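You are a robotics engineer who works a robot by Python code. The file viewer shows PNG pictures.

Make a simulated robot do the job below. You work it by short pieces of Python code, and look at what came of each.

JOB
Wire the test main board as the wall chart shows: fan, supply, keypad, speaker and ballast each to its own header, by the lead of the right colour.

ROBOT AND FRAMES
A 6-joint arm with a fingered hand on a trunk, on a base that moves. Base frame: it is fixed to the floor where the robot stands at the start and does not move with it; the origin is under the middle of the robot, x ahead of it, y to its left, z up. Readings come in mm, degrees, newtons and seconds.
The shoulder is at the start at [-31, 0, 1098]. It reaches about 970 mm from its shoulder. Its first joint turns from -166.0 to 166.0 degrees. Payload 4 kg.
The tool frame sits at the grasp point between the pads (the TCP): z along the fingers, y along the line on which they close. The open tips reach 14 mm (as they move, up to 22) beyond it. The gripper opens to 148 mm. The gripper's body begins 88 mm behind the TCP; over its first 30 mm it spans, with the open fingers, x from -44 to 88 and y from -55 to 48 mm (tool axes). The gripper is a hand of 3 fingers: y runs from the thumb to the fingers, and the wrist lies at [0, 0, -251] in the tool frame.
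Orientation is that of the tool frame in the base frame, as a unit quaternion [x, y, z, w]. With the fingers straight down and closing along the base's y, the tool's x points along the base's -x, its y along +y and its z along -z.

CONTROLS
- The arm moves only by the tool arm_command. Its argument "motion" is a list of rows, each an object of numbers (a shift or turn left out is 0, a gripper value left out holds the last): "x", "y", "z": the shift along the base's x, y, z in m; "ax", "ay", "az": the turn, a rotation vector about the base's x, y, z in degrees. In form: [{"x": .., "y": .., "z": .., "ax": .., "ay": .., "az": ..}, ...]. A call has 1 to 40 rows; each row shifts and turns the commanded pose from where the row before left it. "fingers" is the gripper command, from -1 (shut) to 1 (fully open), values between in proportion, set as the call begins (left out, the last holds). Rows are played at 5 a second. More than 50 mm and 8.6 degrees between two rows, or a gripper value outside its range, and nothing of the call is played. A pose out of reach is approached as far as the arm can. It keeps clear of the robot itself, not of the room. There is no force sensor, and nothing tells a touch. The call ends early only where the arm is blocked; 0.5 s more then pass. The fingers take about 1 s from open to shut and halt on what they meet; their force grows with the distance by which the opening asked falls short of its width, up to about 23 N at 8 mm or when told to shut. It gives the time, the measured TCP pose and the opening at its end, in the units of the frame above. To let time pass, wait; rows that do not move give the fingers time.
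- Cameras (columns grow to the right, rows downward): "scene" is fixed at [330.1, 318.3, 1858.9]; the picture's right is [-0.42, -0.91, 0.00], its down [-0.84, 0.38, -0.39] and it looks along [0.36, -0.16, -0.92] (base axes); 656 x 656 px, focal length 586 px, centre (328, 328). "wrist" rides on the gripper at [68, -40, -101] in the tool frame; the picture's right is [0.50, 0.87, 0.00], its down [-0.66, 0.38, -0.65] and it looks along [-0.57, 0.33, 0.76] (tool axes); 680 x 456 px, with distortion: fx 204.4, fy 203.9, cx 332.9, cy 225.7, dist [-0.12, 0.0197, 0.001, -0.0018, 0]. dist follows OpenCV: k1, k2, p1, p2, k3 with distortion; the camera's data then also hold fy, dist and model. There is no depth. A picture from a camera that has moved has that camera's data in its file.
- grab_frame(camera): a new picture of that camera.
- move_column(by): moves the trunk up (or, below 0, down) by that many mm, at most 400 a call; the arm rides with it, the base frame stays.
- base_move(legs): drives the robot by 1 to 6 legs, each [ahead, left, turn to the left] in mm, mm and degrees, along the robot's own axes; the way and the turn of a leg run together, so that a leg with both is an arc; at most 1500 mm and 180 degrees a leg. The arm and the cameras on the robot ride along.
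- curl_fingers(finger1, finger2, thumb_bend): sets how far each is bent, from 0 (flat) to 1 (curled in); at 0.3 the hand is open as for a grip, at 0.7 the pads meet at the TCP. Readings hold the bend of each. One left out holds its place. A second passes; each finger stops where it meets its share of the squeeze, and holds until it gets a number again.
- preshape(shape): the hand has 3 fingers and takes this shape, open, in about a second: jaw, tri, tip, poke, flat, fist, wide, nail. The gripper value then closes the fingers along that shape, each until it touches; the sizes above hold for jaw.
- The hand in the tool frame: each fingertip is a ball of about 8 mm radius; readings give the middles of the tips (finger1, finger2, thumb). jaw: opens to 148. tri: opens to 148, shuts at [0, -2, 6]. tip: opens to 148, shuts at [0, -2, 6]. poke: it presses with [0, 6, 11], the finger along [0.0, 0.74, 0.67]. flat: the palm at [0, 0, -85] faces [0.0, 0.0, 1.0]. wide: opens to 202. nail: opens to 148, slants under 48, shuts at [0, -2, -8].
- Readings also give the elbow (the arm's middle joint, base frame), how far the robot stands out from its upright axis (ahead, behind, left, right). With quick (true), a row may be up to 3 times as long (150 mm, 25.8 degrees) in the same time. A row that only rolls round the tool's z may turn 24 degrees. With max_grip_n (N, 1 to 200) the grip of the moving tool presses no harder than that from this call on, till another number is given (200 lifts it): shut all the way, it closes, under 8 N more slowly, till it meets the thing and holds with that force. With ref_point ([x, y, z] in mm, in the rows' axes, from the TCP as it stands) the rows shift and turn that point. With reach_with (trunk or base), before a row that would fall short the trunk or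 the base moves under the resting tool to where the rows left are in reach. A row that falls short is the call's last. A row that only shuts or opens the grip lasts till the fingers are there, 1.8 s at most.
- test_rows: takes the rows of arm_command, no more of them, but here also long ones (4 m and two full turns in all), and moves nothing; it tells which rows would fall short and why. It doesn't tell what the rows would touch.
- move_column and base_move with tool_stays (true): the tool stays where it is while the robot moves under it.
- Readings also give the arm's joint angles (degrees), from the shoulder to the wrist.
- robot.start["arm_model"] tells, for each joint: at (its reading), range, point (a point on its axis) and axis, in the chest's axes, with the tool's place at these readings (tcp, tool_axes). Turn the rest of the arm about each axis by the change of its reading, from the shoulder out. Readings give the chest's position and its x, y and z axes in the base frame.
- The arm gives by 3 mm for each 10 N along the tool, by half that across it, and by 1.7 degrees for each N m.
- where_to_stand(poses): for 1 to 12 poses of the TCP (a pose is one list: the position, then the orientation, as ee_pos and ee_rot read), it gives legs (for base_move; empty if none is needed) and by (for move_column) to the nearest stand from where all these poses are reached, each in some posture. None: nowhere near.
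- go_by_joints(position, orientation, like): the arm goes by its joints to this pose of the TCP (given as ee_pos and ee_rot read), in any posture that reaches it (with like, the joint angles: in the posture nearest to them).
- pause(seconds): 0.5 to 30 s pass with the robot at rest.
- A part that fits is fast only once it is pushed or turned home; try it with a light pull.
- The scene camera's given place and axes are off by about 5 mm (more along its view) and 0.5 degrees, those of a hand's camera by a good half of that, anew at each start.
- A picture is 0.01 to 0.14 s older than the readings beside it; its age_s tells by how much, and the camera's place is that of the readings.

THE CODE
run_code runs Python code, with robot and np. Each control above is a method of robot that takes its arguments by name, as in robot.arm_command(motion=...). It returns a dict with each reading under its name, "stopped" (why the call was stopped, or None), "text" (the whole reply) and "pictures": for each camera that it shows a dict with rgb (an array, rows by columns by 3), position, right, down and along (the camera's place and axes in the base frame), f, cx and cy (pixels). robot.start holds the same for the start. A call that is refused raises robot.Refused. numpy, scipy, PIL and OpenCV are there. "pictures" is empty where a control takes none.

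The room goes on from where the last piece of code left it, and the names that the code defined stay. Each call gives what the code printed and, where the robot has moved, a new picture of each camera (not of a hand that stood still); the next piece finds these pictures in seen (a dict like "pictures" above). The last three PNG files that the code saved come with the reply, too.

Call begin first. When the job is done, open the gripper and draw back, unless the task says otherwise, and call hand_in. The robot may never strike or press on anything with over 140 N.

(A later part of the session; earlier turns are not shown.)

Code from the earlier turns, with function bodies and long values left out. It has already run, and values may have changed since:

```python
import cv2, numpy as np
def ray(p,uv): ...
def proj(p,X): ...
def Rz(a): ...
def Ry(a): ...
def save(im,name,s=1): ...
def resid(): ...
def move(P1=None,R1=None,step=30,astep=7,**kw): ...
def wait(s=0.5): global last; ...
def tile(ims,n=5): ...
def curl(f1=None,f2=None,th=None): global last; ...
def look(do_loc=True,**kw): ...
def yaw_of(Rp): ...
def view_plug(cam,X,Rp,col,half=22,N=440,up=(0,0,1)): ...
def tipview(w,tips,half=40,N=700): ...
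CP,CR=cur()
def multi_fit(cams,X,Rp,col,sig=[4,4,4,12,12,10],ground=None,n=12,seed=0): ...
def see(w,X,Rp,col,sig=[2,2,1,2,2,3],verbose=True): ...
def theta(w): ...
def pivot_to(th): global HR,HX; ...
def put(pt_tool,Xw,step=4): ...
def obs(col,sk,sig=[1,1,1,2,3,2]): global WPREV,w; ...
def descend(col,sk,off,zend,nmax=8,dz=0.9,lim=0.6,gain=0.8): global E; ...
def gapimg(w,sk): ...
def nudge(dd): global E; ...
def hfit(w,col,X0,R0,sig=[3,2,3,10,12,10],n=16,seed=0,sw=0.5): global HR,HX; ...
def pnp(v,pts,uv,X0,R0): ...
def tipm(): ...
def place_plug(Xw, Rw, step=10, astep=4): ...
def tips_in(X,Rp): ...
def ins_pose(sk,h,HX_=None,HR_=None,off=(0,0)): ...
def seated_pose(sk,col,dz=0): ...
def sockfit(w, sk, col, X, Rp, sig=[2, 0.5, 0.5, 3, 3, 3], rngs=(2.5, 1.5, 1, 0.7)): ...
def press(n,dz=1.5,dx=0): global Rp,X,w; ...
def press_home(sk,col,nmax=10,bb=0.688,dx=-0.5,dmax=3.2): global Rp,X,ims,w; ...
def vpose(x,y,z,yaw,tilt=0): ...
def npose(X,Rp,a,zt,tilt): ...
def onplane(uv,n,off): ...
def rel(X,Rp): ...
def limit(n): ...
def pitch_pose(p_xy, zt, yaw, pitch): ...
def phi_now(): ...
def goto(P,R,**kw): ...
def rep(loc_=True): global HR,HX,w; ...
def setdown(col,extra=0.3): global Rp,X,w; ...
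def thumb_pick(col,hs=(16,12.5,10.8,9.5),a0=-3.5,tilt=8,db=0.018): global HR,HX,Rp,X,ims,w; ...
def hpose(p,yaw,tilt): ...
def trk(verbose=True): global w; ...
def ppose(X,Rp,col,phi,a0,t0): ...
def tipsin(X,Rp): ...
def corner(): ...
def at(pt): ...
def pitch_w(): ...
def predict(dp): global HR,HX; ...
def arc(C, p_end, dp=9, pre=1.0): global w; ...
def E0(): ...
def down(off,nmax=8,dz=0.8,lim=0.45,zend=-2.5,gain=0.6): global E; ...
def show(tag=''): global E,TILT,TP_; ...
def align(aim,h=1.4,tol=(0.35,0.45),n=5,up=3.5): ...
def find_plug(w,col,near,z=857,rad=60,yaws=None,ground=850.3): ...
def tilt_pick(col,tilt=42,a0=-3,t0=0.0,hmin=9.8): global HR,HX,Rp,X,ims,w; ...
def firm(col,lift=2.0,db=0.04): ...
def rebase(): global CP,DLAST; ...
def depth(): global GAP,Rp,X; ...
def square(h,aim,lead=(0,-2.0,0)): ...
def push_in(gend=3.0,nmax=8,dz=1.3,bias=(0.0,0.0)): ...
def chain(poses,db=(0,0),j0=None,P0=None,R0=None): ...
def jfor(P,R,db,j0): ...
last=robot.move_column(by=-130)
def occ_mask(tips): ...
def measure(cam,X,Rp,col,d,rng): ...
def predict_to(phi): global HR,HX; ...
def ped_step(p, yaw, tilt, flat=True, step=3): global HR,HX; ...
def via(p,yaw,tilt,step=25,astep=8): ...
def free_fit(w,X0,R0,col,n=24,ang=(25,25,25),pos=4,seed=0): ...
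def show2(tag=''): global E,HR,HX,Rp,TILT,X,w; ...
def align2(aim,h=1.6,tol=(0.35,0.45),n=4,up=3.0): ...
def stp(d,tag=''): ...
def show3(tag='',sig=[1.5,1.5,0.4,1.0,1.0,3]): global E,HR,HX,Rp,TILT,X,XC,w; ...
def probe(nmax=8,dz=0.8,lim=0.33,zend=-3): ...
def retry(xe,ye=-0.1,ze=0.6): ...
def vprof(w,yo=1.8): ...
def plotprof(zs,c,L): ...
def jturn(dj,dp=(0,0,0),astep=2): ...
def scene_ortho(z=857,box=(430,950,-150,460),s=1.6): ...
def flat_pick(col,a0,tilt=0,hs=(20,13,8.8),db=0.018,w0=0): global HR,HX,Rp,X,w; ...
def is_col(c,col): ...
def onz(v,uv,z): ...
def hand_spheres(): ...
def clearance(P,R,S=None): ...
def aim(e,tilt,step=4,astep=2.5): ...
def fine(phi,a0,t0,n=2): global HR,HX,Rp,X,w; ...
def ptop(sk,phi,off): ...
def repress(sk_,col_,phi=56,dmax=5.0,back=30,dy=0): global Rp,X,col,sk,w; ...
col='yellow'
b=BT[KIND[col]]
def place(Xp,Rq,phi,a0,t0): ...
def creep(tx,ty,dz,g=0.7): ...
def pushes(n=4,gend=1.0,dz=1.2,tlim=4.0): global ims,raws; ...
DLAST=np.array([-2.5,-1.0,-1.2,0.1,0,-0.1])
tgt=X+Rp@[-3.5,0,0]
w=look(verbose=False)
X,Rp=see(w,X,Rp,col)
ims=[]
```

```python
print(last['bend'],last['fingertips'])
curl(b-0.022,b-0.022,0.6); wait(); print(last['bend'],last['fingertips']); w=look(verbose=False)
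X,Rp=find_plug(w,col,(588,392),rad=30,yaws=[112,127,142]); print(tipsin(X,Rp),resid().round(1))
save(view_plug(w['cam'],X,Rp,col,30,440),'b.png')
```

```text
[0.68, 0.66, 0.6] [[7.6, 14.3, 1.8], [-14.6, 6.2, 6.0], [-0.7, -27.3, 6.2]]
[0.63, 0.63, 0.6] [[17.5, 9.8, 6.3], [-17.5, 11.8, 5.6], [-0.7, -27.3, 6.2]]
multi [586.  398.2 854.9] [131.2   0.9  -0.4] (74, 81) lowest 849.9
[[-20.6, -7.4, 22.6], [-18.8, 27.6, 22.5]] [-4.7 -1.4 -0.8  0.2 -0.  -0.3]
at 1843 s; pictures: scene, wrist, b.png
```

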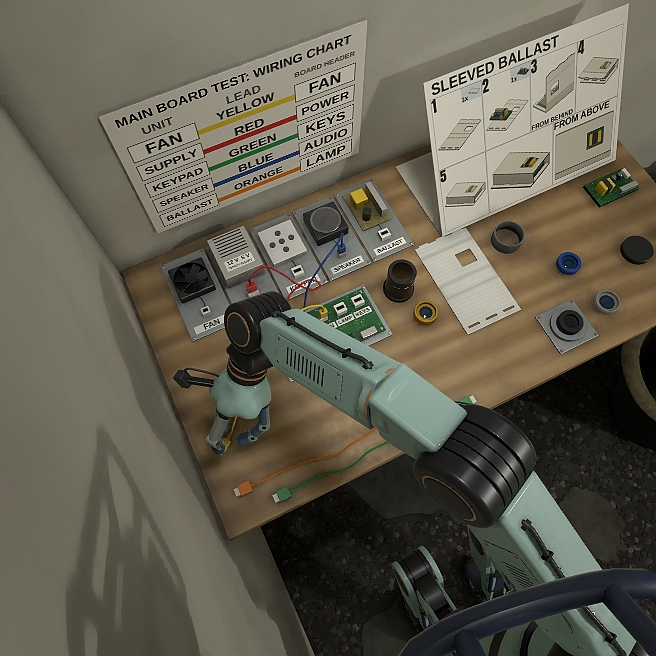

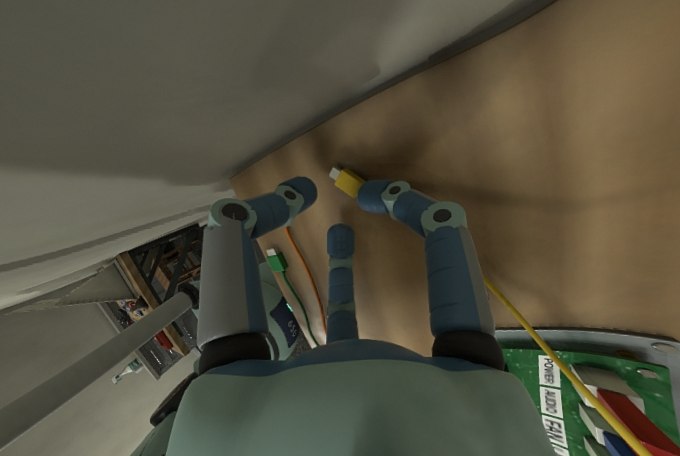

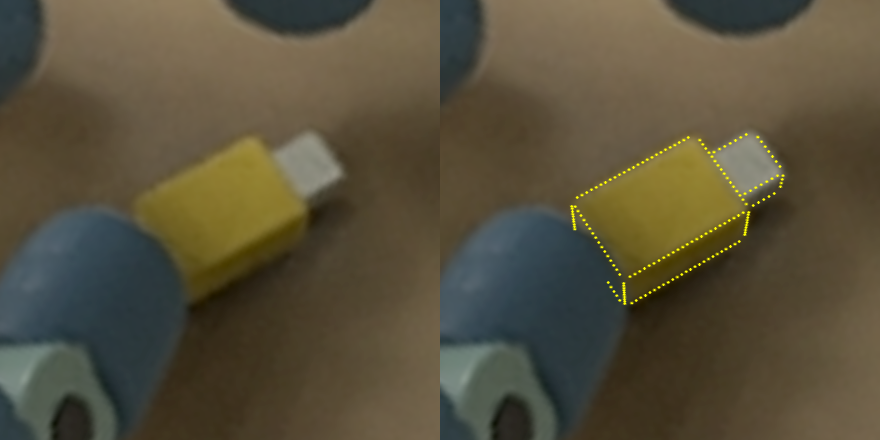

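```python
ims=[]
a_=Rp[:,0]*[1,1,0]; a_/=np.linalg.norm(a_); pc=X-a_*21; pc[2]=866
via(pc,131,31,step=8); wait(); w=look(verbose=False); ims.append(tipview(w,[],35,400))
curl(0.665,0.665,0.6); wait(); w=look(verbose=False); pc[2]=859.6; put(tipm(),pc,step=3); w=look(verbose=False); ims.append(tipview(w,[],35,400)); print(resid().round(1),last['fingertips'][:2])
curl(0.70,0.70,0.6); wait(); w=look(verbose=False); ims.append(tipview(w,[],35,400)); print(last['bend'],last['fingertips'][:2])
move(CP+[0,0,4]-a_*6,step=3); wait(); w=look(verbose=False); ims.append(tipview(w,[],35,400))
save(tile(ims,4),'a.png')
```

```text
[-2.7 -0.2 -0.5  0.2 -0.4 -0.6] [[12.4, 7.9, 6.3], [-13.2, 9.4, 6.6]]
[0.7, 0.69, 0.6] [[7.2, 4.7, 5.4], [-7.1, 4.6, 5.0]]
at 1850 s; pictures: scene, wrist, a.png
```

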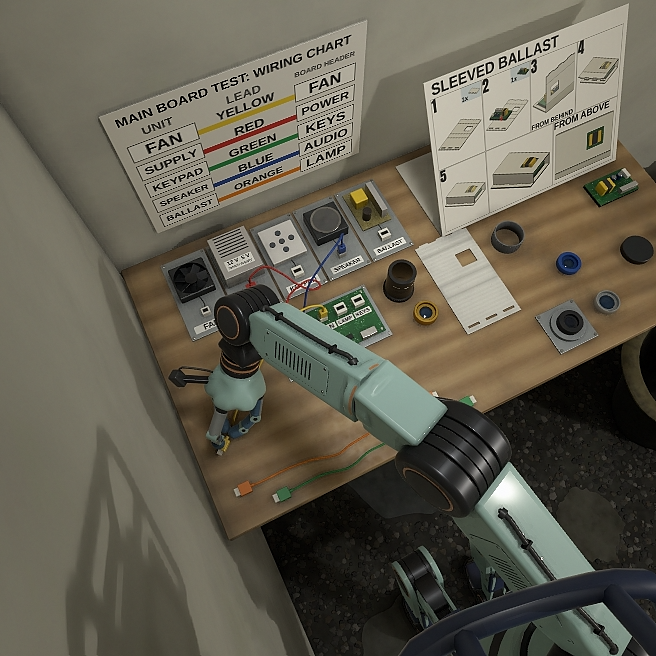

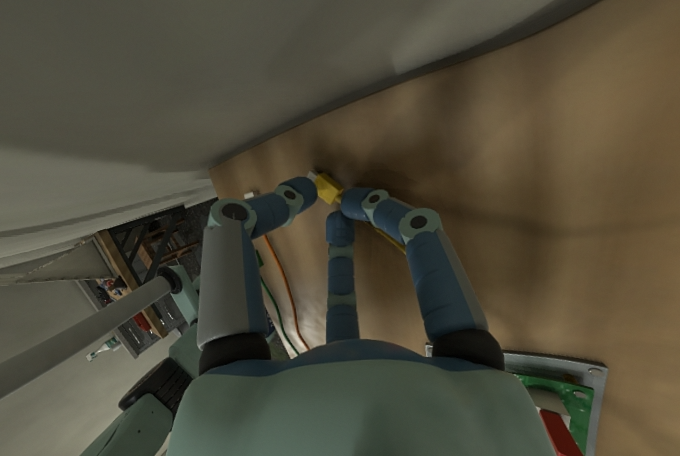

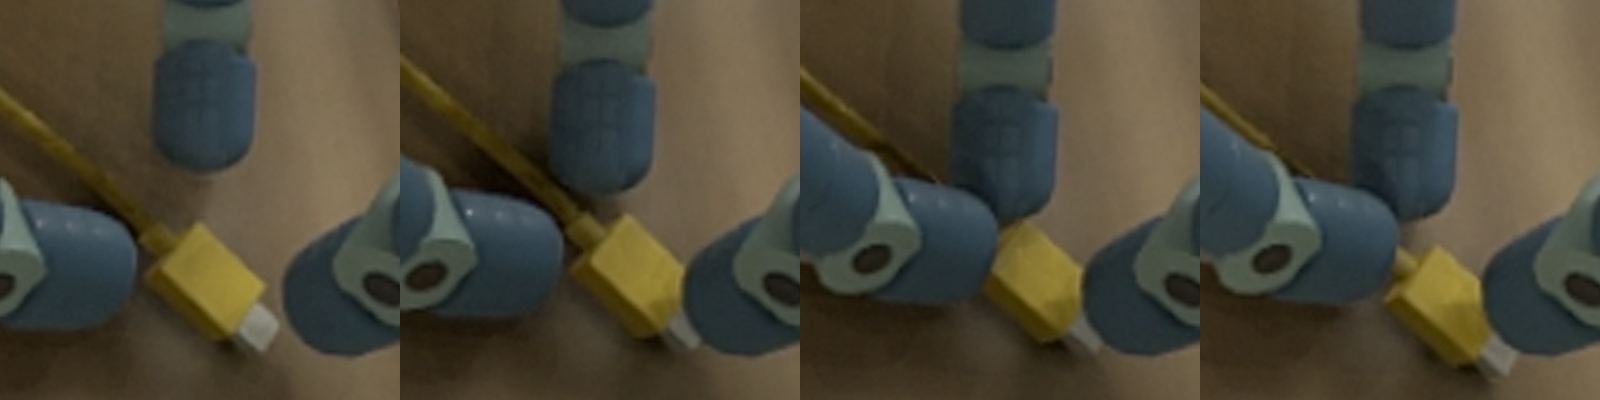

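```python
curl(0.64,0.64,0.6); move(CP+[0,-5,25],step=10)
via((560,300,960),150,10); wait(); w=look()
sc=robot.grab_frame(camera='scene')['pictures']['scene']
```

```text
no features
at 1854 s; pictures: scene, wrist
```

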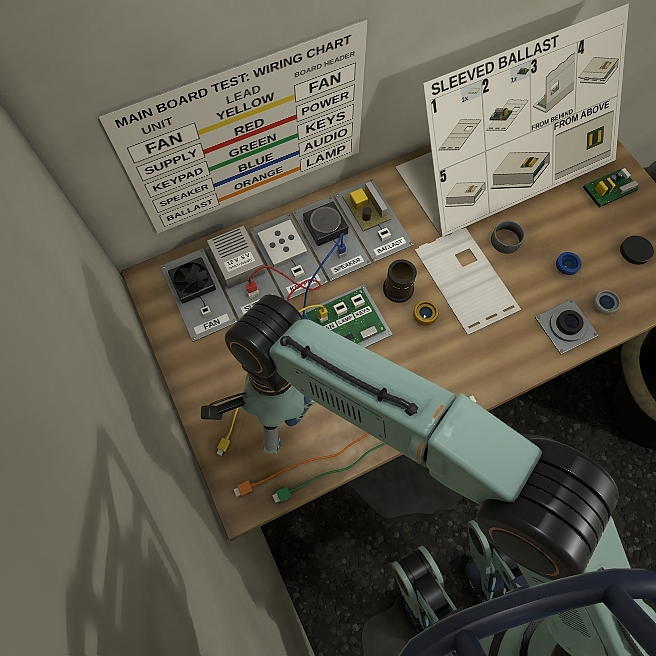

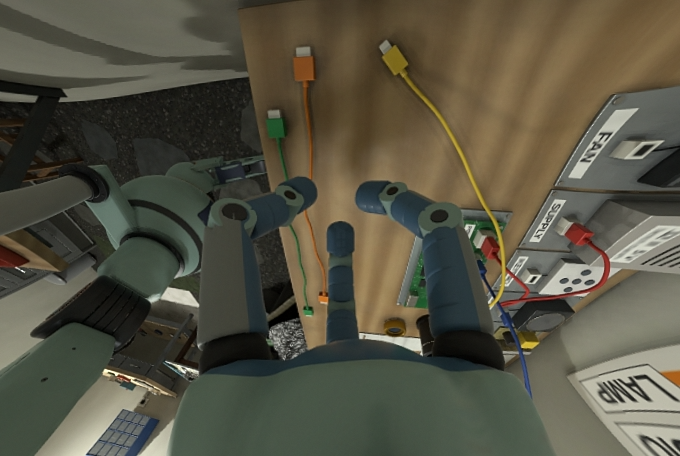

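```python
wA=w; via((470,300,930),150,10); wait(); wB=w=look()
def cord3d(cA,cB,col,zr=(850,1010),stride=6):
    mA=is_col(cA['rgb'],col).astype(np.uint8); mB=is_col(cB['rgb'],col).astype(np.uint8)
    dA=cv2.distanceTransform(mA,cv2.DIST_L2,3); dB=cv2.GaussianBlur(cv2.distanceTransform(mB,cv2.DIST_L2,3),(0,0),0.8)
    g=cv2.GaussianBlur(dA,(0,0),1.0); rs,cs=np.nonzero((g>0.8)&(((g>=np.roll(g,1,0))&(g>=np.roll(g,-1,0)))|((g>=np.roll(g,1,1))&(g>=np.roll(g,-1,1)))))
    out=[];used=[]
    for r,c in zip(rs,cs):
        if any(abs(r-a)+abs(c-b_)<stride for a,b_ in used): continue
        used.append((r,c)); d=ray(cA,np.array([[c,r]],float))[0]; o=np.array(cA['position']); s=np.arange(30,500,0.5); P=o+s[:,None]*d; P=P[(P[:,2]>zr[0])&(P[:,2]<zr[1])]
        if not len(P): continue
        uv=proj(cB,P).astype(np.float32); v=cv2.remap(dB,uv[:,0][None],uv[:,1][None],cv2.INTER_LINEAR)[0]
        if v.max()>0.5: k=v>0.8*v.max(); out.append(np.r_[P[k].mean(0),np.ptp(P[k],axis=0).max()])
    return np.array(out)
C=cord3d(wA['cam'],wB['cam'],col); print(C[np.argsort(-C[:,1])].round(0)[:40].tolist())
```

```text
no features
[[585.0, 407.0, 852.0, 2.0], [585.0, 402.0, 853.0, 4.0], [577.0, 401.0, 866.0, 8.0], [587.0, 399.0, 852.0, 3.0], [593.0, 399.0, 851.0, 1.0], [598.0, 398.0, 850.0, 0.0], [588.0, 395.0, 852.0, 3.0], [594.0, 393.0, 851.0, 1.0], [588.0, 389.0, 857.0, 6.0], [597.0, 387.0, 850.0, 1.0], [604.0, 382.0, 851.0, 0.0], [610.0, 377.0, 850.0, 0.0], [614.0, 374.0, 851.0, 0.0], [617.0, 372.0, 851.0, 1.0], [620.0, 369.0, 851.0, 0.0], [624.0, 366.0, 851.0, 1.0], [527.0, 365.0, 992.0, 0.0], [529.0, 365.0, 988.0, 0.0], [627.0, 364.0, 851.0, 1.0], [631.0, 361.0, 851.0, 1.0], [634.0, 358.0, 851.0, 1.0], [531.0, 356.0, 999.0, 0.0], [637.0, 354.0, 852.0, 3.0], [641.0, 351.0, 851.0, 2.0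], [644.0, 347.0, 853.0, 5.0], [469.0, 346.0, 876.0, 22.0], [648.0, 344.0, 852.0, 4.0], [498.0, 344.0, 908.0, 143.0], [471.0, 343.0, 859.0, 17.0], [468.0, 342.0, 862.0, 24.0], [650.0, 340.0, 854.0, 5.0], [499.0, 339.0, 924.0, 148.0], [468.0, 338.0, 857.0, 14.0], [653.0, 337.0, 855.0, 5.0], [472.0, 336.0, 852.0, 4.0], [657.0, 333.0, 854.0, 5.0], [468.0, 333.0, 853.0, 6.0], [660.0, 330.0, 856.0, 6.0], [469.0, 327.0, 853.0, 5.0], [663.0, 326.0, 857.0, 5.0]]
at 1855 s; pictures: scene, wrist
```

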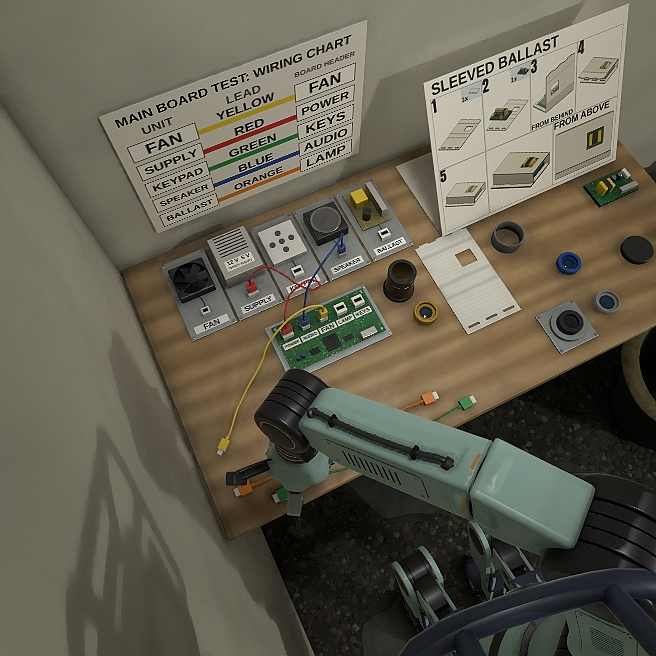

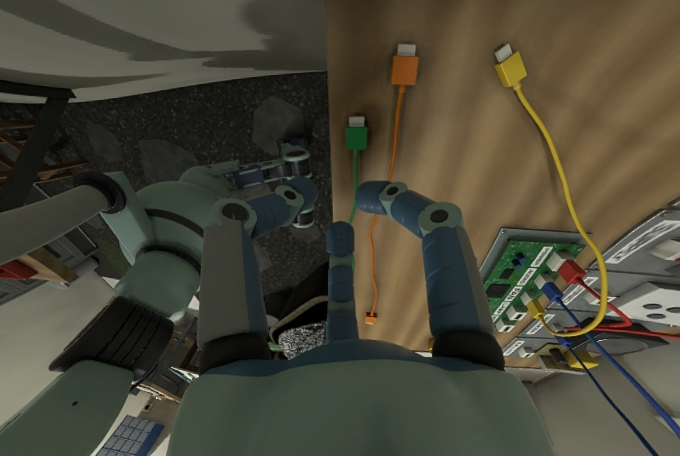

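```python
C=cord3d(wA['cam'],wB['cam'],col,zr=(843,980),stride=10); C=C[(C[:,0]>600)]; print(C[np.argsort(-C[:,1])].round(0).tolist()); print(resid().round(1))
```

```text
[[600.0, 386.0, 844.0, 2.0], [605.0, 381.0, 845.0, 4.0], [610.0, 377.0, 845.0, 3.0], [616.0, 373.0, 845.0, 4.0], [622.0, 369.0, 846.0, 5.0], [627.0, 364.0, 847.0, 6.0], [633.0, 359.0, 849.0, 5.0], [637.0, 354.0, 851.0, 5.0], [643.0, 349.0, 851.0, 5.0], [648.0, 344.0, 852.0, 5.0], [653.0, 338.0, 852.0, 6.0], [657.0, 332.0, 856.0, 5.0], [663.0, 327.0, 855.0, 6.0], [667.0, 321.0, 859.0, 5.0], [671.0, 315.0, 862.0, 4.0], [676.0, 308.0, 864.0, 5.0], [681.0, 301.0, 865.0, 5.0], [685.0, 295.0, 868.0, 5.0], [689.0, 289.0, 872.0, 5.0], [658.0, 287.0, 932.0, 2.0], [695.0, 283.0, 874.0, 5.0], [680.0, 278.0, 917.0, 3.0], [698.0, 277.0, 880.0, 6.0], [706.0, 273.0, 881.0, 4.0], [706.0, 270.0, 890.0, 4.0], [707.0, 266.0, 898.0, 4.0], [712.0, 259.0, 900.0, 4.0], [693.0, 257.0, 893.0, 65.0], [710.0, 254.0, 888.0, 71.0], [715.0, 253.0, 905.0, 3.0], [615.0, 250.0, 966.0, 1.0], [719.0, 246.0, 909.0, 3.0], [723.0, 236.0, 912.0, 3.0], [725.0, 228.0, 918.0, 3.0], [728.0, 217.0, 923.0, 3.0], [731.0, 206.0, 927.0, 3.0], [632.0, 198.0, 929.0, 6.0], [732.0, 195.0, 928.0, 4.0], [740.0, 189.0, 846.0, 6.0], [730.0, 186.0, 930.0, 4.0], [841.0, 72.0, 910.0, 15.0], [883.0, 45.0, 889.0, 2.0], [885.0, 41.0, 899.0, 1.0]]
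[-1.6 -0.8  0.3  0.3 -0.2 -0.2]
at 1855 s; pictures: none, as the robot has not moved
```

```python
curl(0.61,0.61,0.6)
via((600,290,950),135,3); via((660,290,925),123,0); wait(); wA=look()
via((683,305,905),123,0,step=10); wait(); wB=w=look()
C=cord3d(wA['cam'],wB['cam'],col,zr=(843,930),stride=8); C=C[(C[:,0]>640)&(C[:,3]<15)]; print(C[np.argsort(-C[:,1])].round(0).tolist()); print(resid().round(1))
```

```text
loc [-3.76  1.28 -0.25 -0.04 -0.15 -0.08] inl 4 / 5 med 0.05
loc [-2.05  1.59  0.56 -0.17 -0.12 -0.04] inl 11 / 12 med 0.14
[[641.0, 347.0, 861.0, 8.0], [664.0, 346.0, 919.0, 2.0], [645.0, 344.0, 863.0, 7.0], [647.0, 339.0, 862.0, 8.0], [651.0, 336.0, 865.0, 6.0], [660.0, 323.0, 866.0, 6.0], [665.0, 320.0, 871.0, 7.0], [667.0, 316.0, 871.0, 7.0], [670.0, 312.0, 871.0, 8.0], [673.0, 310.0, 876.0, 7.0], [676.0, 306.0, 877.0, 7.0], [678.0, 300.0, 876.0, 6.0], [681.0, 298.0, 880.0, 7.0], [684.0, 294.0, 882.0, 6.0], [687.0, 292.0, 886.0, 6.0], [666.0, 244.0, 869.0, 8.0], [670.0, 231.0, 888.0, 11.0], [683.0, 227.0, 868.0, 12.0], [697.0, 218.0, 896.0, 9.0], [667.0, 215.0, 882.0, 13.0], [662.0, 208.0, 868.0, 13.0], [685.0, 162.0, 848.0, 11.0], [661.0, 144.0, 864.0, 10.0], [918.0, -22.0, 872.0, 15.0], [935.0, -22.0, 885.0, 7.0]]
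[-2.  -1.3  0.9 -0.  -0.4 -0. ]
at 1861 s; pictures: scene, wrist
```

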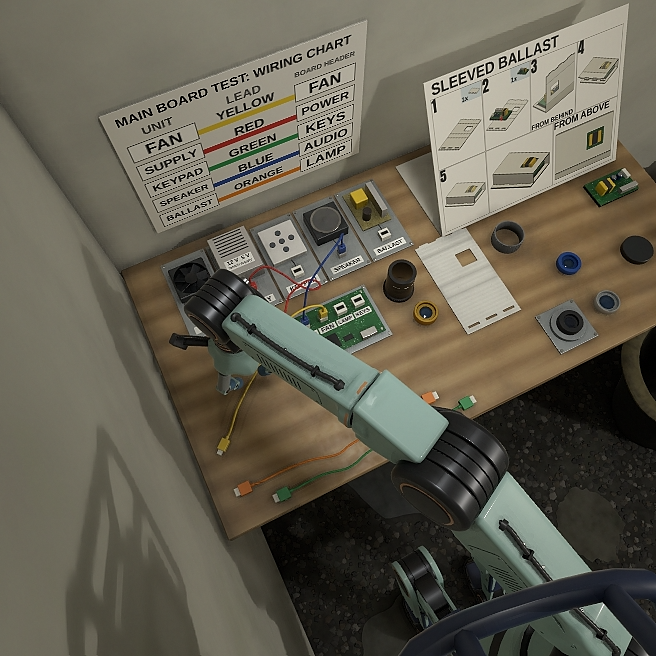

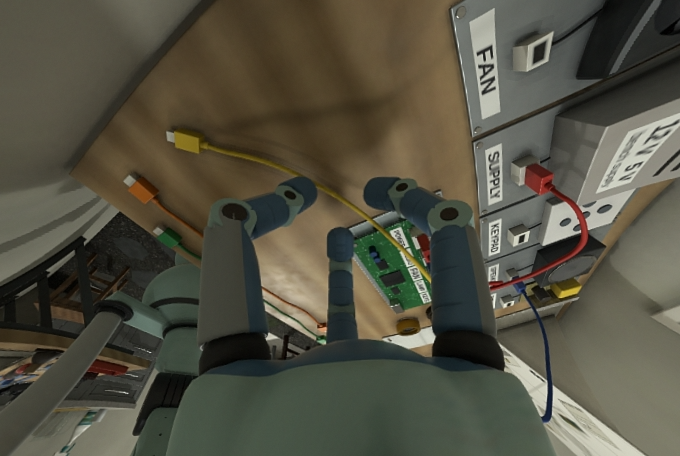

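```python
ims=[]
via((667,316,885),124,14,step=10); via((667,316,865),124,14,step=6); wait(); w=look(verbose=False); ims.append(tipview(w,[],35,400))
curl(0.71,0.71,0.6); wait(); w=look(verbose=False); ims.append(tipview(w,[],35,400)); print(last['bend'],last['fingertips'][:2])
move(CP+[-5,-8,14],step=5); wait(); w=look(verbose=False); ims.append(tipview(w,[],35,400))
save(tile(ims,3),'a.png')
```

```text
[0.7, 0.7, 0.6] [[7.5, 4.5, 4.7], [-7.7, 4.6, 5.0]]
at 1867 s; pictures: scene, wrist, a.png
```

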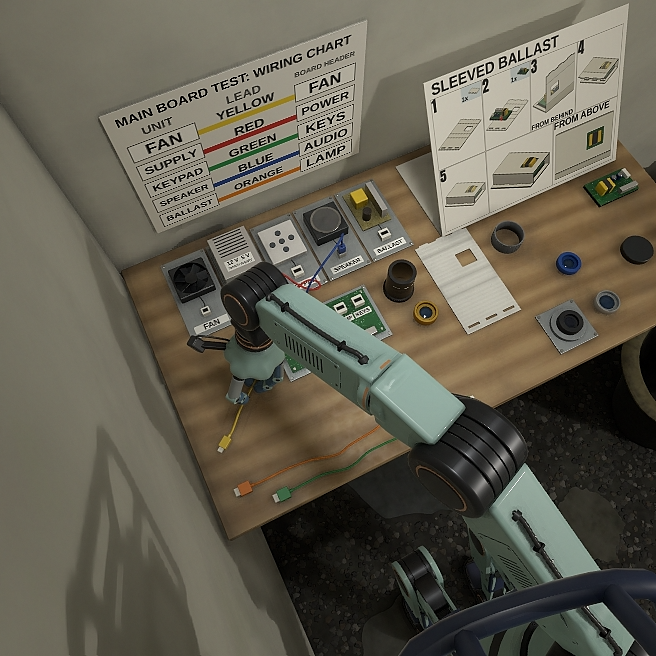

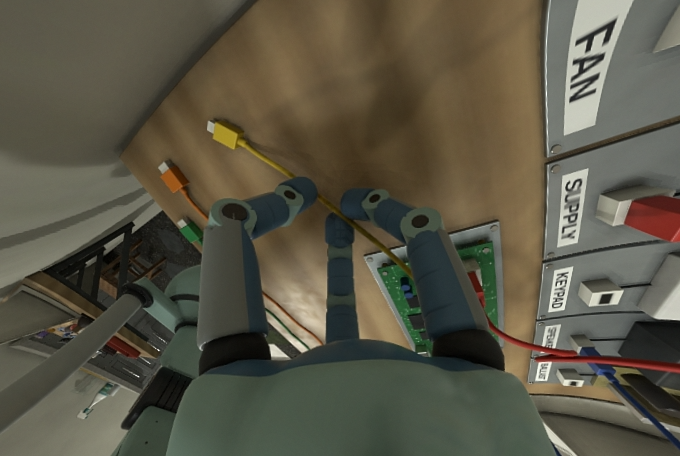

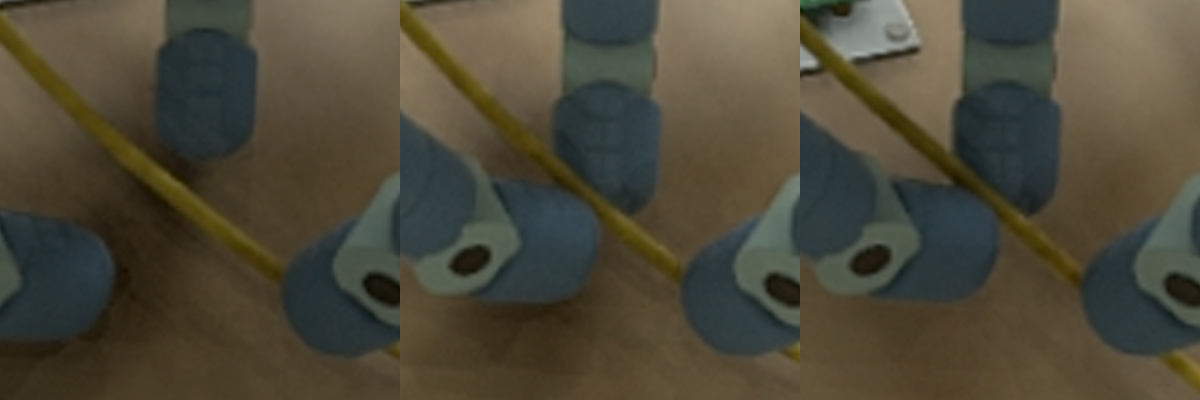

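```python
via((635,255,885),122,12,step=10); via((612,225,878),122,12,step=10); via((608,218,866),122,12,step=6); wait(); w=look()
X,Rp=find_plug(w,col,(570,315),rad=60,yaws=[80,100,120,140]); save(view_plug(w['cam'],X,Rp,col,30,440),'b.png')
```

```text
loc [-2.54  1.76 -1.21  0.12 -0.1  -0.51] inl 46 / 50 med 0.14
multi [587.3 323.4 855.6] [71.4  0.1 -6.6] (64, 78) lowest 850.1
at 1872 s; pictures: scene, wrist, b.png
```

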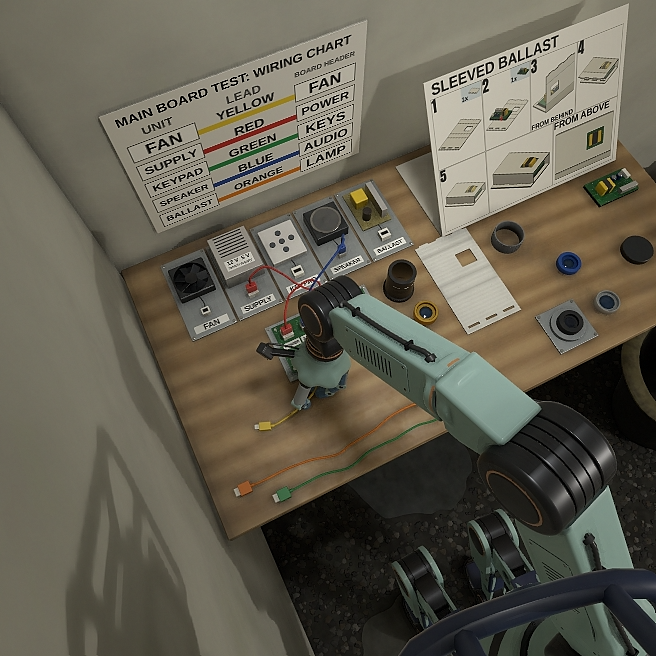

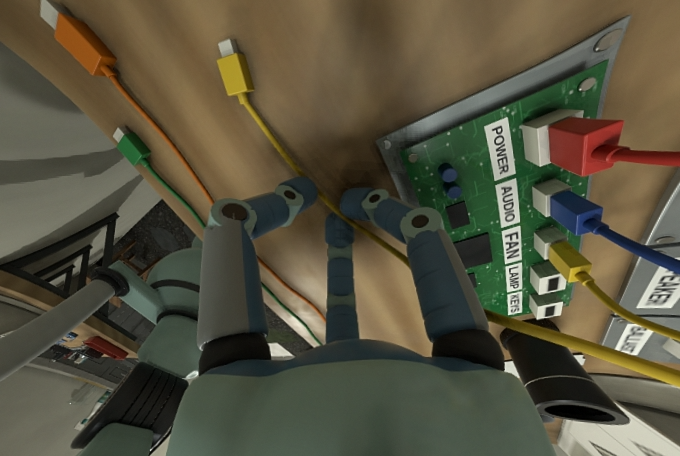

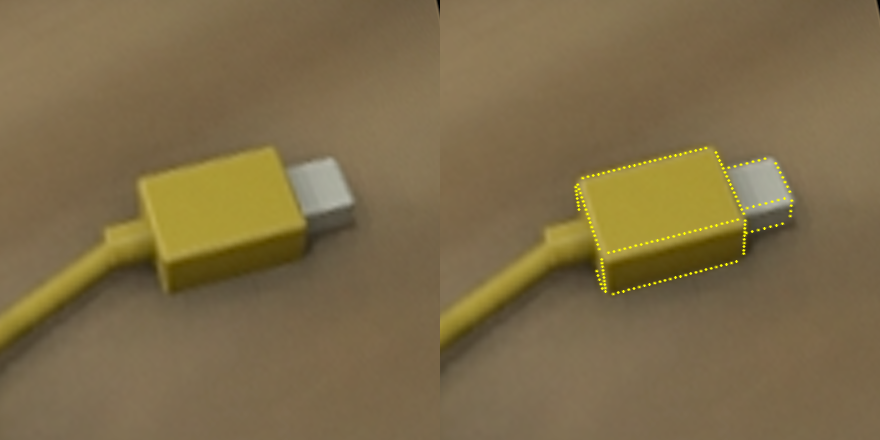

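```python
curl(0.61,0.61,0.6); wait(); move(CP+[-8,10,30],step=10); wait(); w=look()
X,Rp=find_plug(w,col,(585,325),rad=50,yaws=[60,80,100,120]); save(view_plug(w['cam'],X,Rp,col,30,440),'b.png')
chain([('hov',hpose((X[0],X[1],880),yaw_of(Rp),0)),('pick',hpose((X[0],X[1],859),yaw_of(Rp),0))])
```

```text
loc [-2.62  1.35 -0.04  0.13 -0.04 -0.5 ] inl 37 / 37 med 0.09
multi [578.2 331.7 855.4] [29.6  1.6  1.6] (100, 110) lowest 850.1
hov            [-34.  28.   0.  75.  -7.  67. 187.] e0.0 wall 39
pick           [-34.  29.   0.  77.  -7.  64. 187.] e0.0 wall 39
at 1875 s; pictures: scene, wrist, b.png
```

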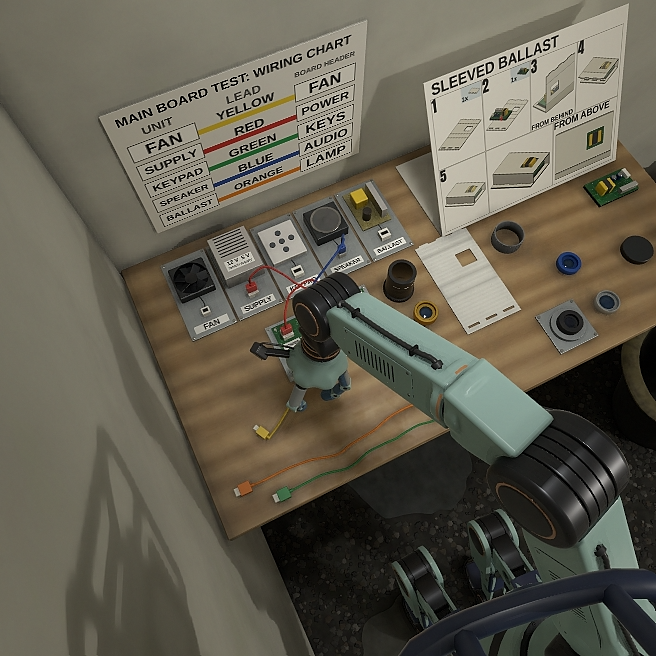

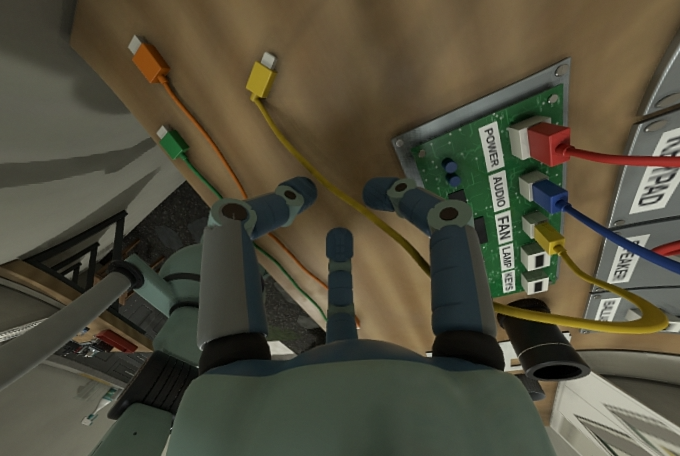

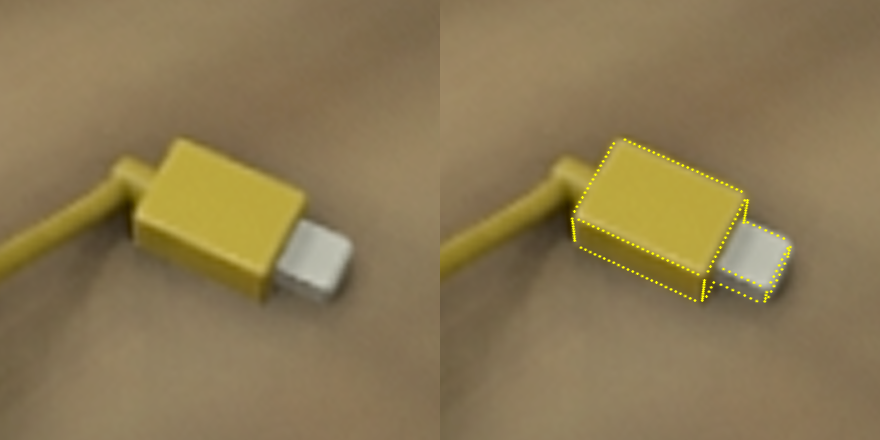

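```python
j0=np.array([-34,29,0,77,-7,64,170.])
for yw in (30,40):
  for t in (-20,-10,0,10,20):
    print(yw,t,jfor(*hpose((X[0],X[1],859),yw,t),(0,0,0),j0),[jfor(*hpose((X[0],X[1],859),yw,t),(dx,dy,0),j0)[0][6] for dx,dy in ((-60,0),(0,100),(-60,100))])
print(last['robot x, y, heading'],last['stands out'])
```

```text
30 -20 ([-33, 47, 0, 46, -5, 97, 184], 0) [180, 177, 174]
30 -10 ([-33, 37, 0, 63, -6, 80, 185], 0) [181, 178, 174]
30 0 ([-34, 29, 0, 77, -7, 64, 187], 0) [183, 177, 174]
30 10 ([-34, 23, 0, 89, -10, 49, 189], 0) [184, 177, 173]
30 20 ([-34, 17, 0, 100, -14, 34, 193], 0) [186, 176, 170]
40 -20 ([-34, 47, 0, 47, -8, 96, 176], 0) [171, 170, 166]
40 -10 ([-34, 37, 0, 63, -8, 80, 177], 0) [172, 169, 166]
40 0 ([-34, 29, 0, 77, -7, 64, 177], 0) [173, 168, 164]
40 10 ([-33, 23, 0, 89, -7, 49, 177], 0) [172, 164, 161]
40 20 ([-32, 17, 0, 100, -6, 33, 176], 0) [170, 157, 154]
[119.4, 26.1, 0.5] [557.0, 317.0, 346.0, 260.0]
at 1875 s; pictures: none, as the robot has not moved
```

```python
ims=[]
curl(b-0.03,b-0.03,0.6)
via((585,300,905),85,0); via((X[0],X[1],885),50,0); wait(); w=look(verbose=False); X,Rp=multi_fit(w['cam'],X,Rp,col,sig=[4,4,2,3,3,6],ground=850.3,n=8); print(last['joint angles'],w['nf'],w['d'].round(1),resid().round(1))
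via((X[0],X[1],868),50,0,step=6); wait(); w=look(verbose=False); X,Rp=see(w,X,Rp,col); print(tipsin(X,Rp)); ims.append(tipview(w,[],35,400))
save(view_plug(w['cam'],X,Rp,col,30,440),'b.png')
```

```text
multi [578.6 332.5 855.5] [46.2 -0.9  1.9] (22, 22) lowest 850.3
[-34.0, 27.3, 0.0, 76.1, -7.6, 66.7, 167.1] 4 [-2.   1.6  1.4 -0.  -0.   0.1] [-1.6 -1.6 -0.2 -0.2 -0.2  0. ]
  see [576.4 334.  855.9] [47.8 -1.2  1.9] 20 22
[[0.8, -22.7, 12.6], [-0.1, 17.3, 11.6]]
at 1881 s; pictures: scene, wrist, b.png
```

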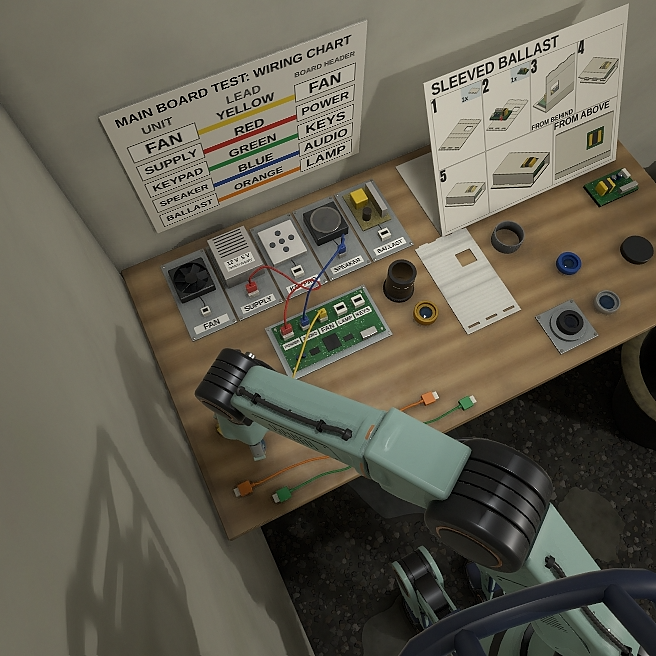

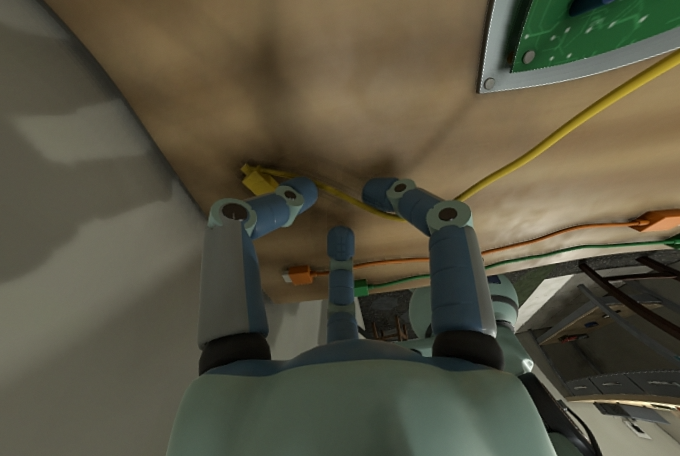

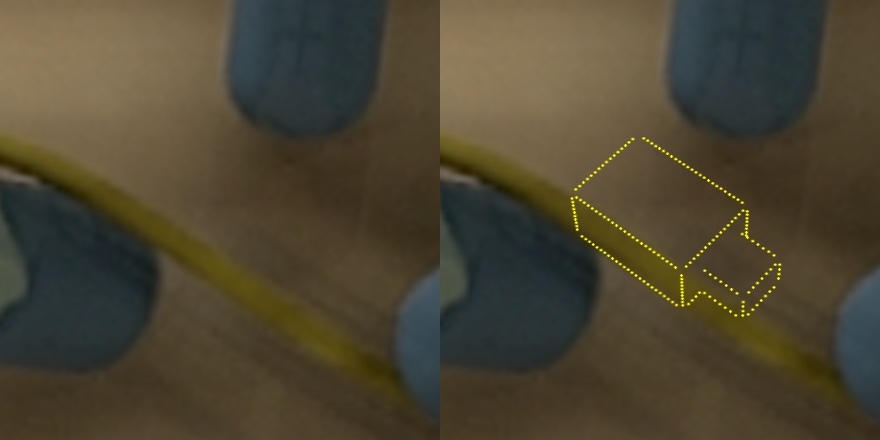

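```python
curl(0.5,0.5,0.55); move(CP+[25,0,6],step=10); move(CP+[35,0,12],step=10); wait(); w=look()
```

```text
off by [-3.7 -1.4 -0.8 -0.1 -0.1  0. ]
loc [-2.16  1.29 -0.3  -0.16 -0.03 -0.  ] inl 19 / 25 med 0.19
at 1885 s; pictures: scene, wrist
```

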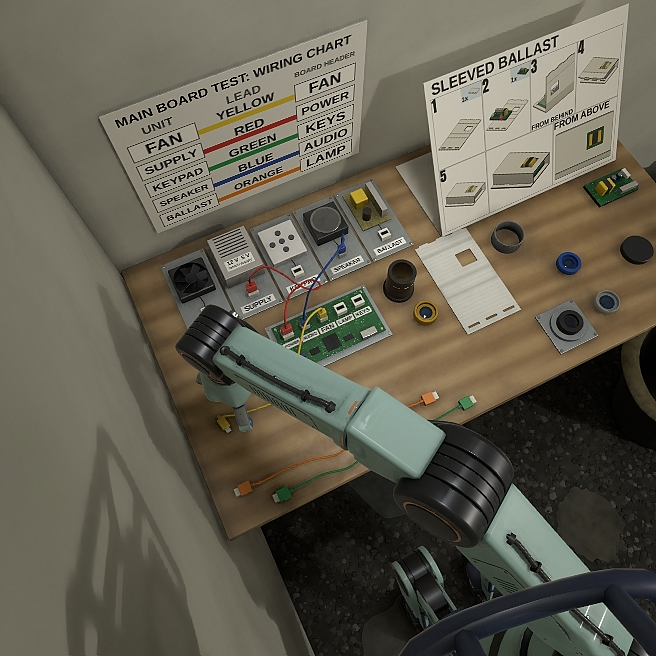

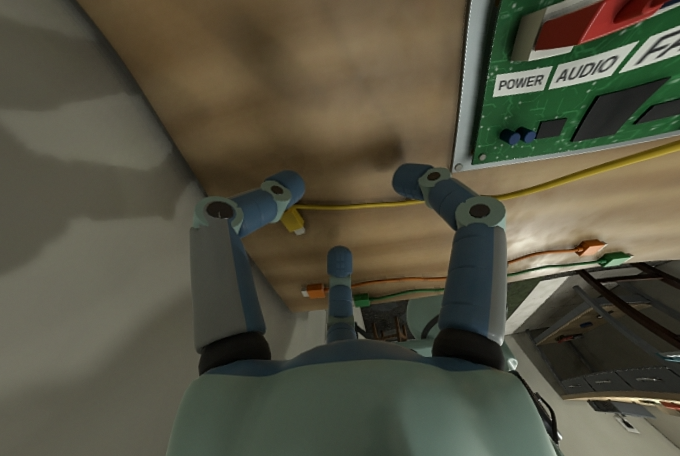

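```python
move(CP+[0,-10,50]); curl(b-0.022,b-0.022,0.6); via((610,300,940),110,0); via((600,300,930),170,0); wait(); w=look()
X,Rp=find_plug(w,col,(605,370),rad=50); save(view_plug(w['cam'],X,Rp,col,40,440),'b.png')
```

```text
loc [-3.38  1.03 -2.01  0.14 -0.05 -0.13] inl 3 / 3 med 0.07
multi [620.6 388.1 855.6] [-165.8    2.4   -0.3] (78, 78) lowest 850.3
at 1891 s; pictures: scene, wrist, b.png
```

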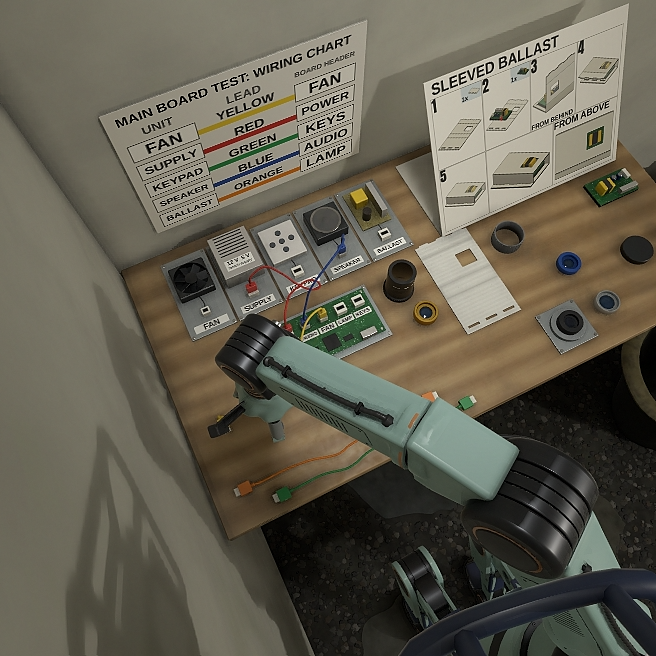

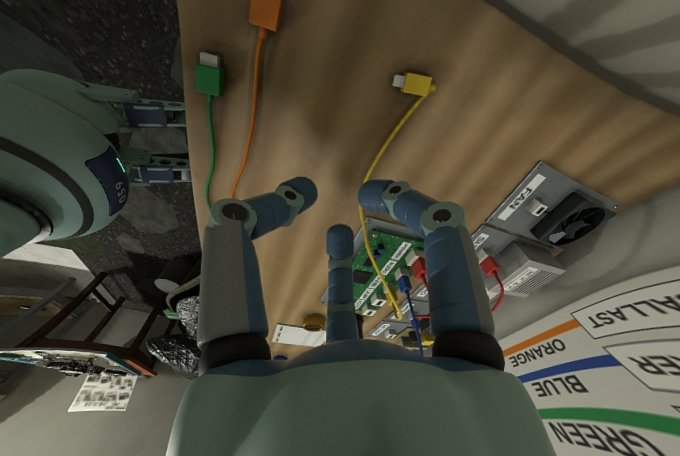

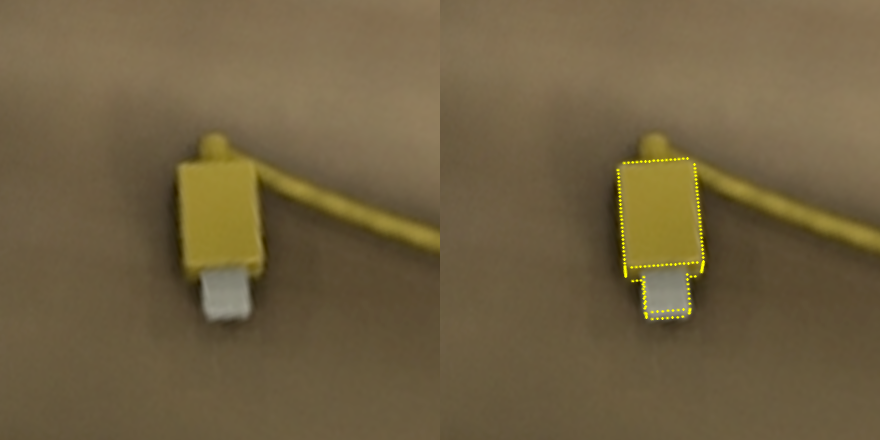

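```python
via((520,200,960),150,0); wait(); wA=look()
via((610,150,990),150,0); wait(); wB=w=look()
C=cord3d(wA['cam'],wB['cam'],col,zr=(843,990),stride=9); C=C[(C[:,3]<12)]; print(C[np.argsort(-C[:,1])].round(0).tolist())
save(np.vstack([wA['rgb'],wB['rgb']]),'a.png')
```

```text
loc [-3.08  0.45  1.04  0.09  0.02 -0.13] inl 3 / 3 med 0.12
loc [-2.61 -0.42  2.05  0.11 -0.   -0.29] inl 5 / 5 med 0.08
[[470.0, 288.0, 853.0, 3.0], [621.0, 286.0, 859.0, 4.0], [471.0, 282.0, 853.0, 5.0], [623.0, 281.0, 853.0, 4.0], [471.0, 275.0, 852.0, 4.0], [624.0, 274.0, 856.0, 6.0], [627.0, 268.0, 859.0, 7.0], [471.0, 268.0, 852.0, 4.0], [629.0, 263.0, 863.0, 8.0], [610.0, 262.0, 970.0, 1.0], [613.0, 261.0, 952.0, 1.0], [472.0, 261.0, 854.0, 3.0], [632.0, 258.0, 867.0, 9.0], [617.0, 257.0, 940.0, 3.0], [615.0, 256.0, 950.0, 2.0], [633.0, 255.0, 874.0, 11.0], [621.0, 255.0, 928.0, 4.0], [467.0, 255.0, 847.0, 3.0], [638.0, 251.0, 875.0, 7.0], [621.0, 251.0, 943.0, 4.0], [637.0, 248.0, 885.0, 7.0], [468.0, 248.0, 851.0, 3.0], [623.0, 245.0, 956.0, 3.0], [745.0, 244.0, 863.0, 5.0], [727.0, 241.0, 866.0, 9.0], [720.0, 241.0, 880.0, 8.0], [466.0, 240.0, 850.0, 4.0], [723.0, 236.0, 868.0, 5.0], [462.0, 231.0, 847.0, 6.0], [671.0, 225.0, 859.0, 10.0], [463.0, 224.0, 851.0, 5.0], [677.0, 211.0, 944.0, 4.0], [672.0, 210.0, 952.0, 3.0], [689.0, 210.0, 870.0, 3.0], [683.0, 209.0, 933.0, 4.0], [746.0, 204.0, 860.0, 8.0], [679.0, 199.0, 881.0, 2.0], [685.0, 197.0, 864.0, 3.0], [675.0, 195.0, 906.0, 4.0], [717.0, 195.0, 865.0, 8.0], [708.0, 190.0, 933.0, 5.0], [696.0, 181.0, 853.0, 7.0], [697.0, 174.0, 936.0, 6.0], [698.0, 172.0, 845.0, 4.0], [704.0, 167.0, 849.0, 4.0], [669.0, 166.0, 990.0, 0.0], [712.0, 166.0, 913.0, 8.0], [721.0, 162.0, 860.0, 7.0], [722.0, 159.0, 896.0, 9.0], [717.0, 154.0, 903.0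, 8.0], [739.0, 151.0, 871.0, 12.0], [719.0, 150.0, 862.0, 6.0], [736.0, 142.0, 873.0, 11.0], [735.0, 129.0, 848.0, 11.0], [727.0, 124.0, 854.0, 8.0], [750.0, 86.0, 862.0, 7.0], [797.0, 63.0, 936.0, 4.0], [877.0, 16.0, 898.0, 11.0], [485.0, -9.0, 851.0, 9.0]]
at 1895 s; pictures: scene, wrist, a.png
```

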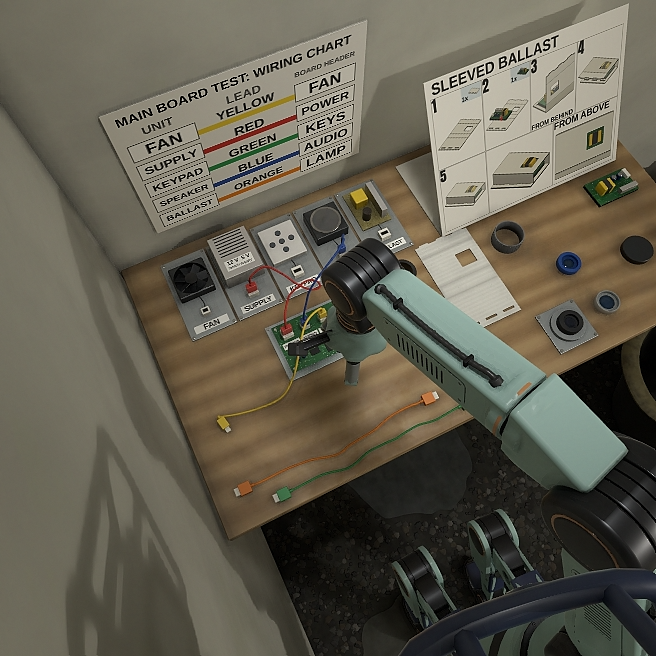

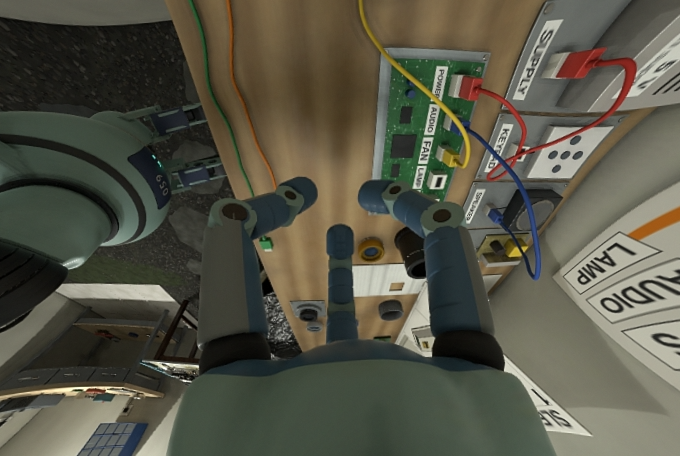

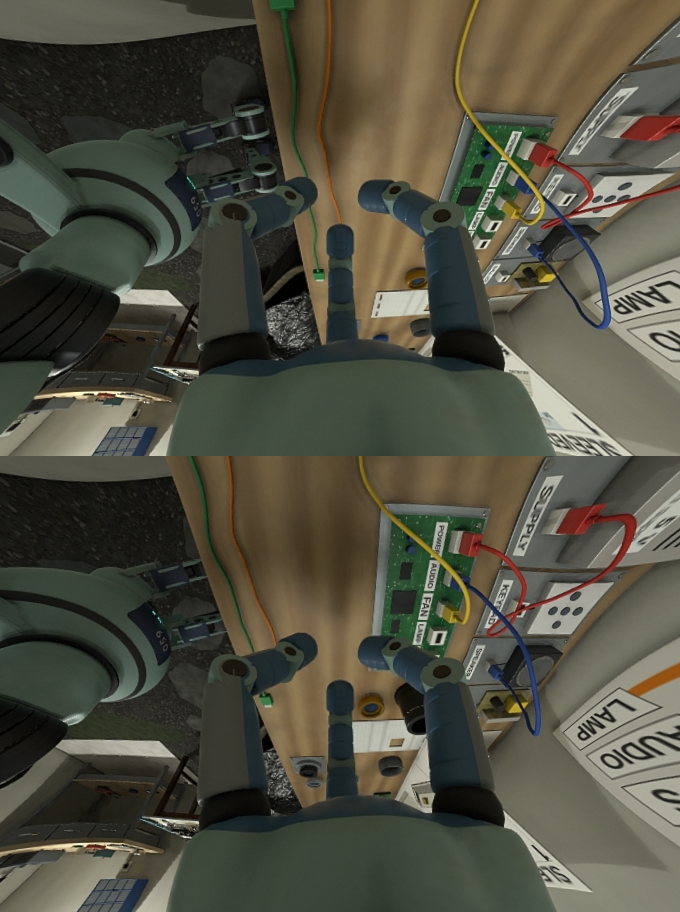

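```python
ims=[]; curl(0.6,0.6,0.6)
via((615,270,930),120,14); via((628,262,890),116,14,step=10); wait(); wA=look(verbose=False)
via((633,257,866),116,14,step=6); wait(); w=look(verbose=False); ims.append(tipview(w,[],35,400))
C=cord3d(wA['cam'],w['cam'],col,zr=(843,930),stride=7); C=C[(C[:,3]<14)&(np.abs(C[:,1]-260)<30)]; print(C[np.argsort(-C[:,1])].round(0).tolist(),at(tipm()).round(1))
save(tile(ims,1),'a.png')
```

```text
[[622.0, 287.0, 857.0, 14.0], [716.0, 261.0, 901.0, 14.0], [699.0, 260.0, 921.0, 13.0], [725.0, 255.0, 899.0, 14.0], [699.0, 252.0, 926.0, 9.0], [728.0, 247.0, 900.0, 13.0], [644.0, 246.0, 892.0, 11.0], [700.0, 245.0, 929.0, 2.0], [644.0, 242.0, 891.0, 9.0], [648.0, 242.0, 898.0, 9.0], [649.0, 236.0, 897.0, 8.0], [719.0, 234.0, 919.0, 11.0], [650.0, 233.0, 897.0, 9.0], [705.0, 232.0, 929.0, 1.0], [652.0, 230.0, 898.0, 9.0]] [633.  257.  865.1]
at 1901 s; pictures: scene, wrist, a.png
```

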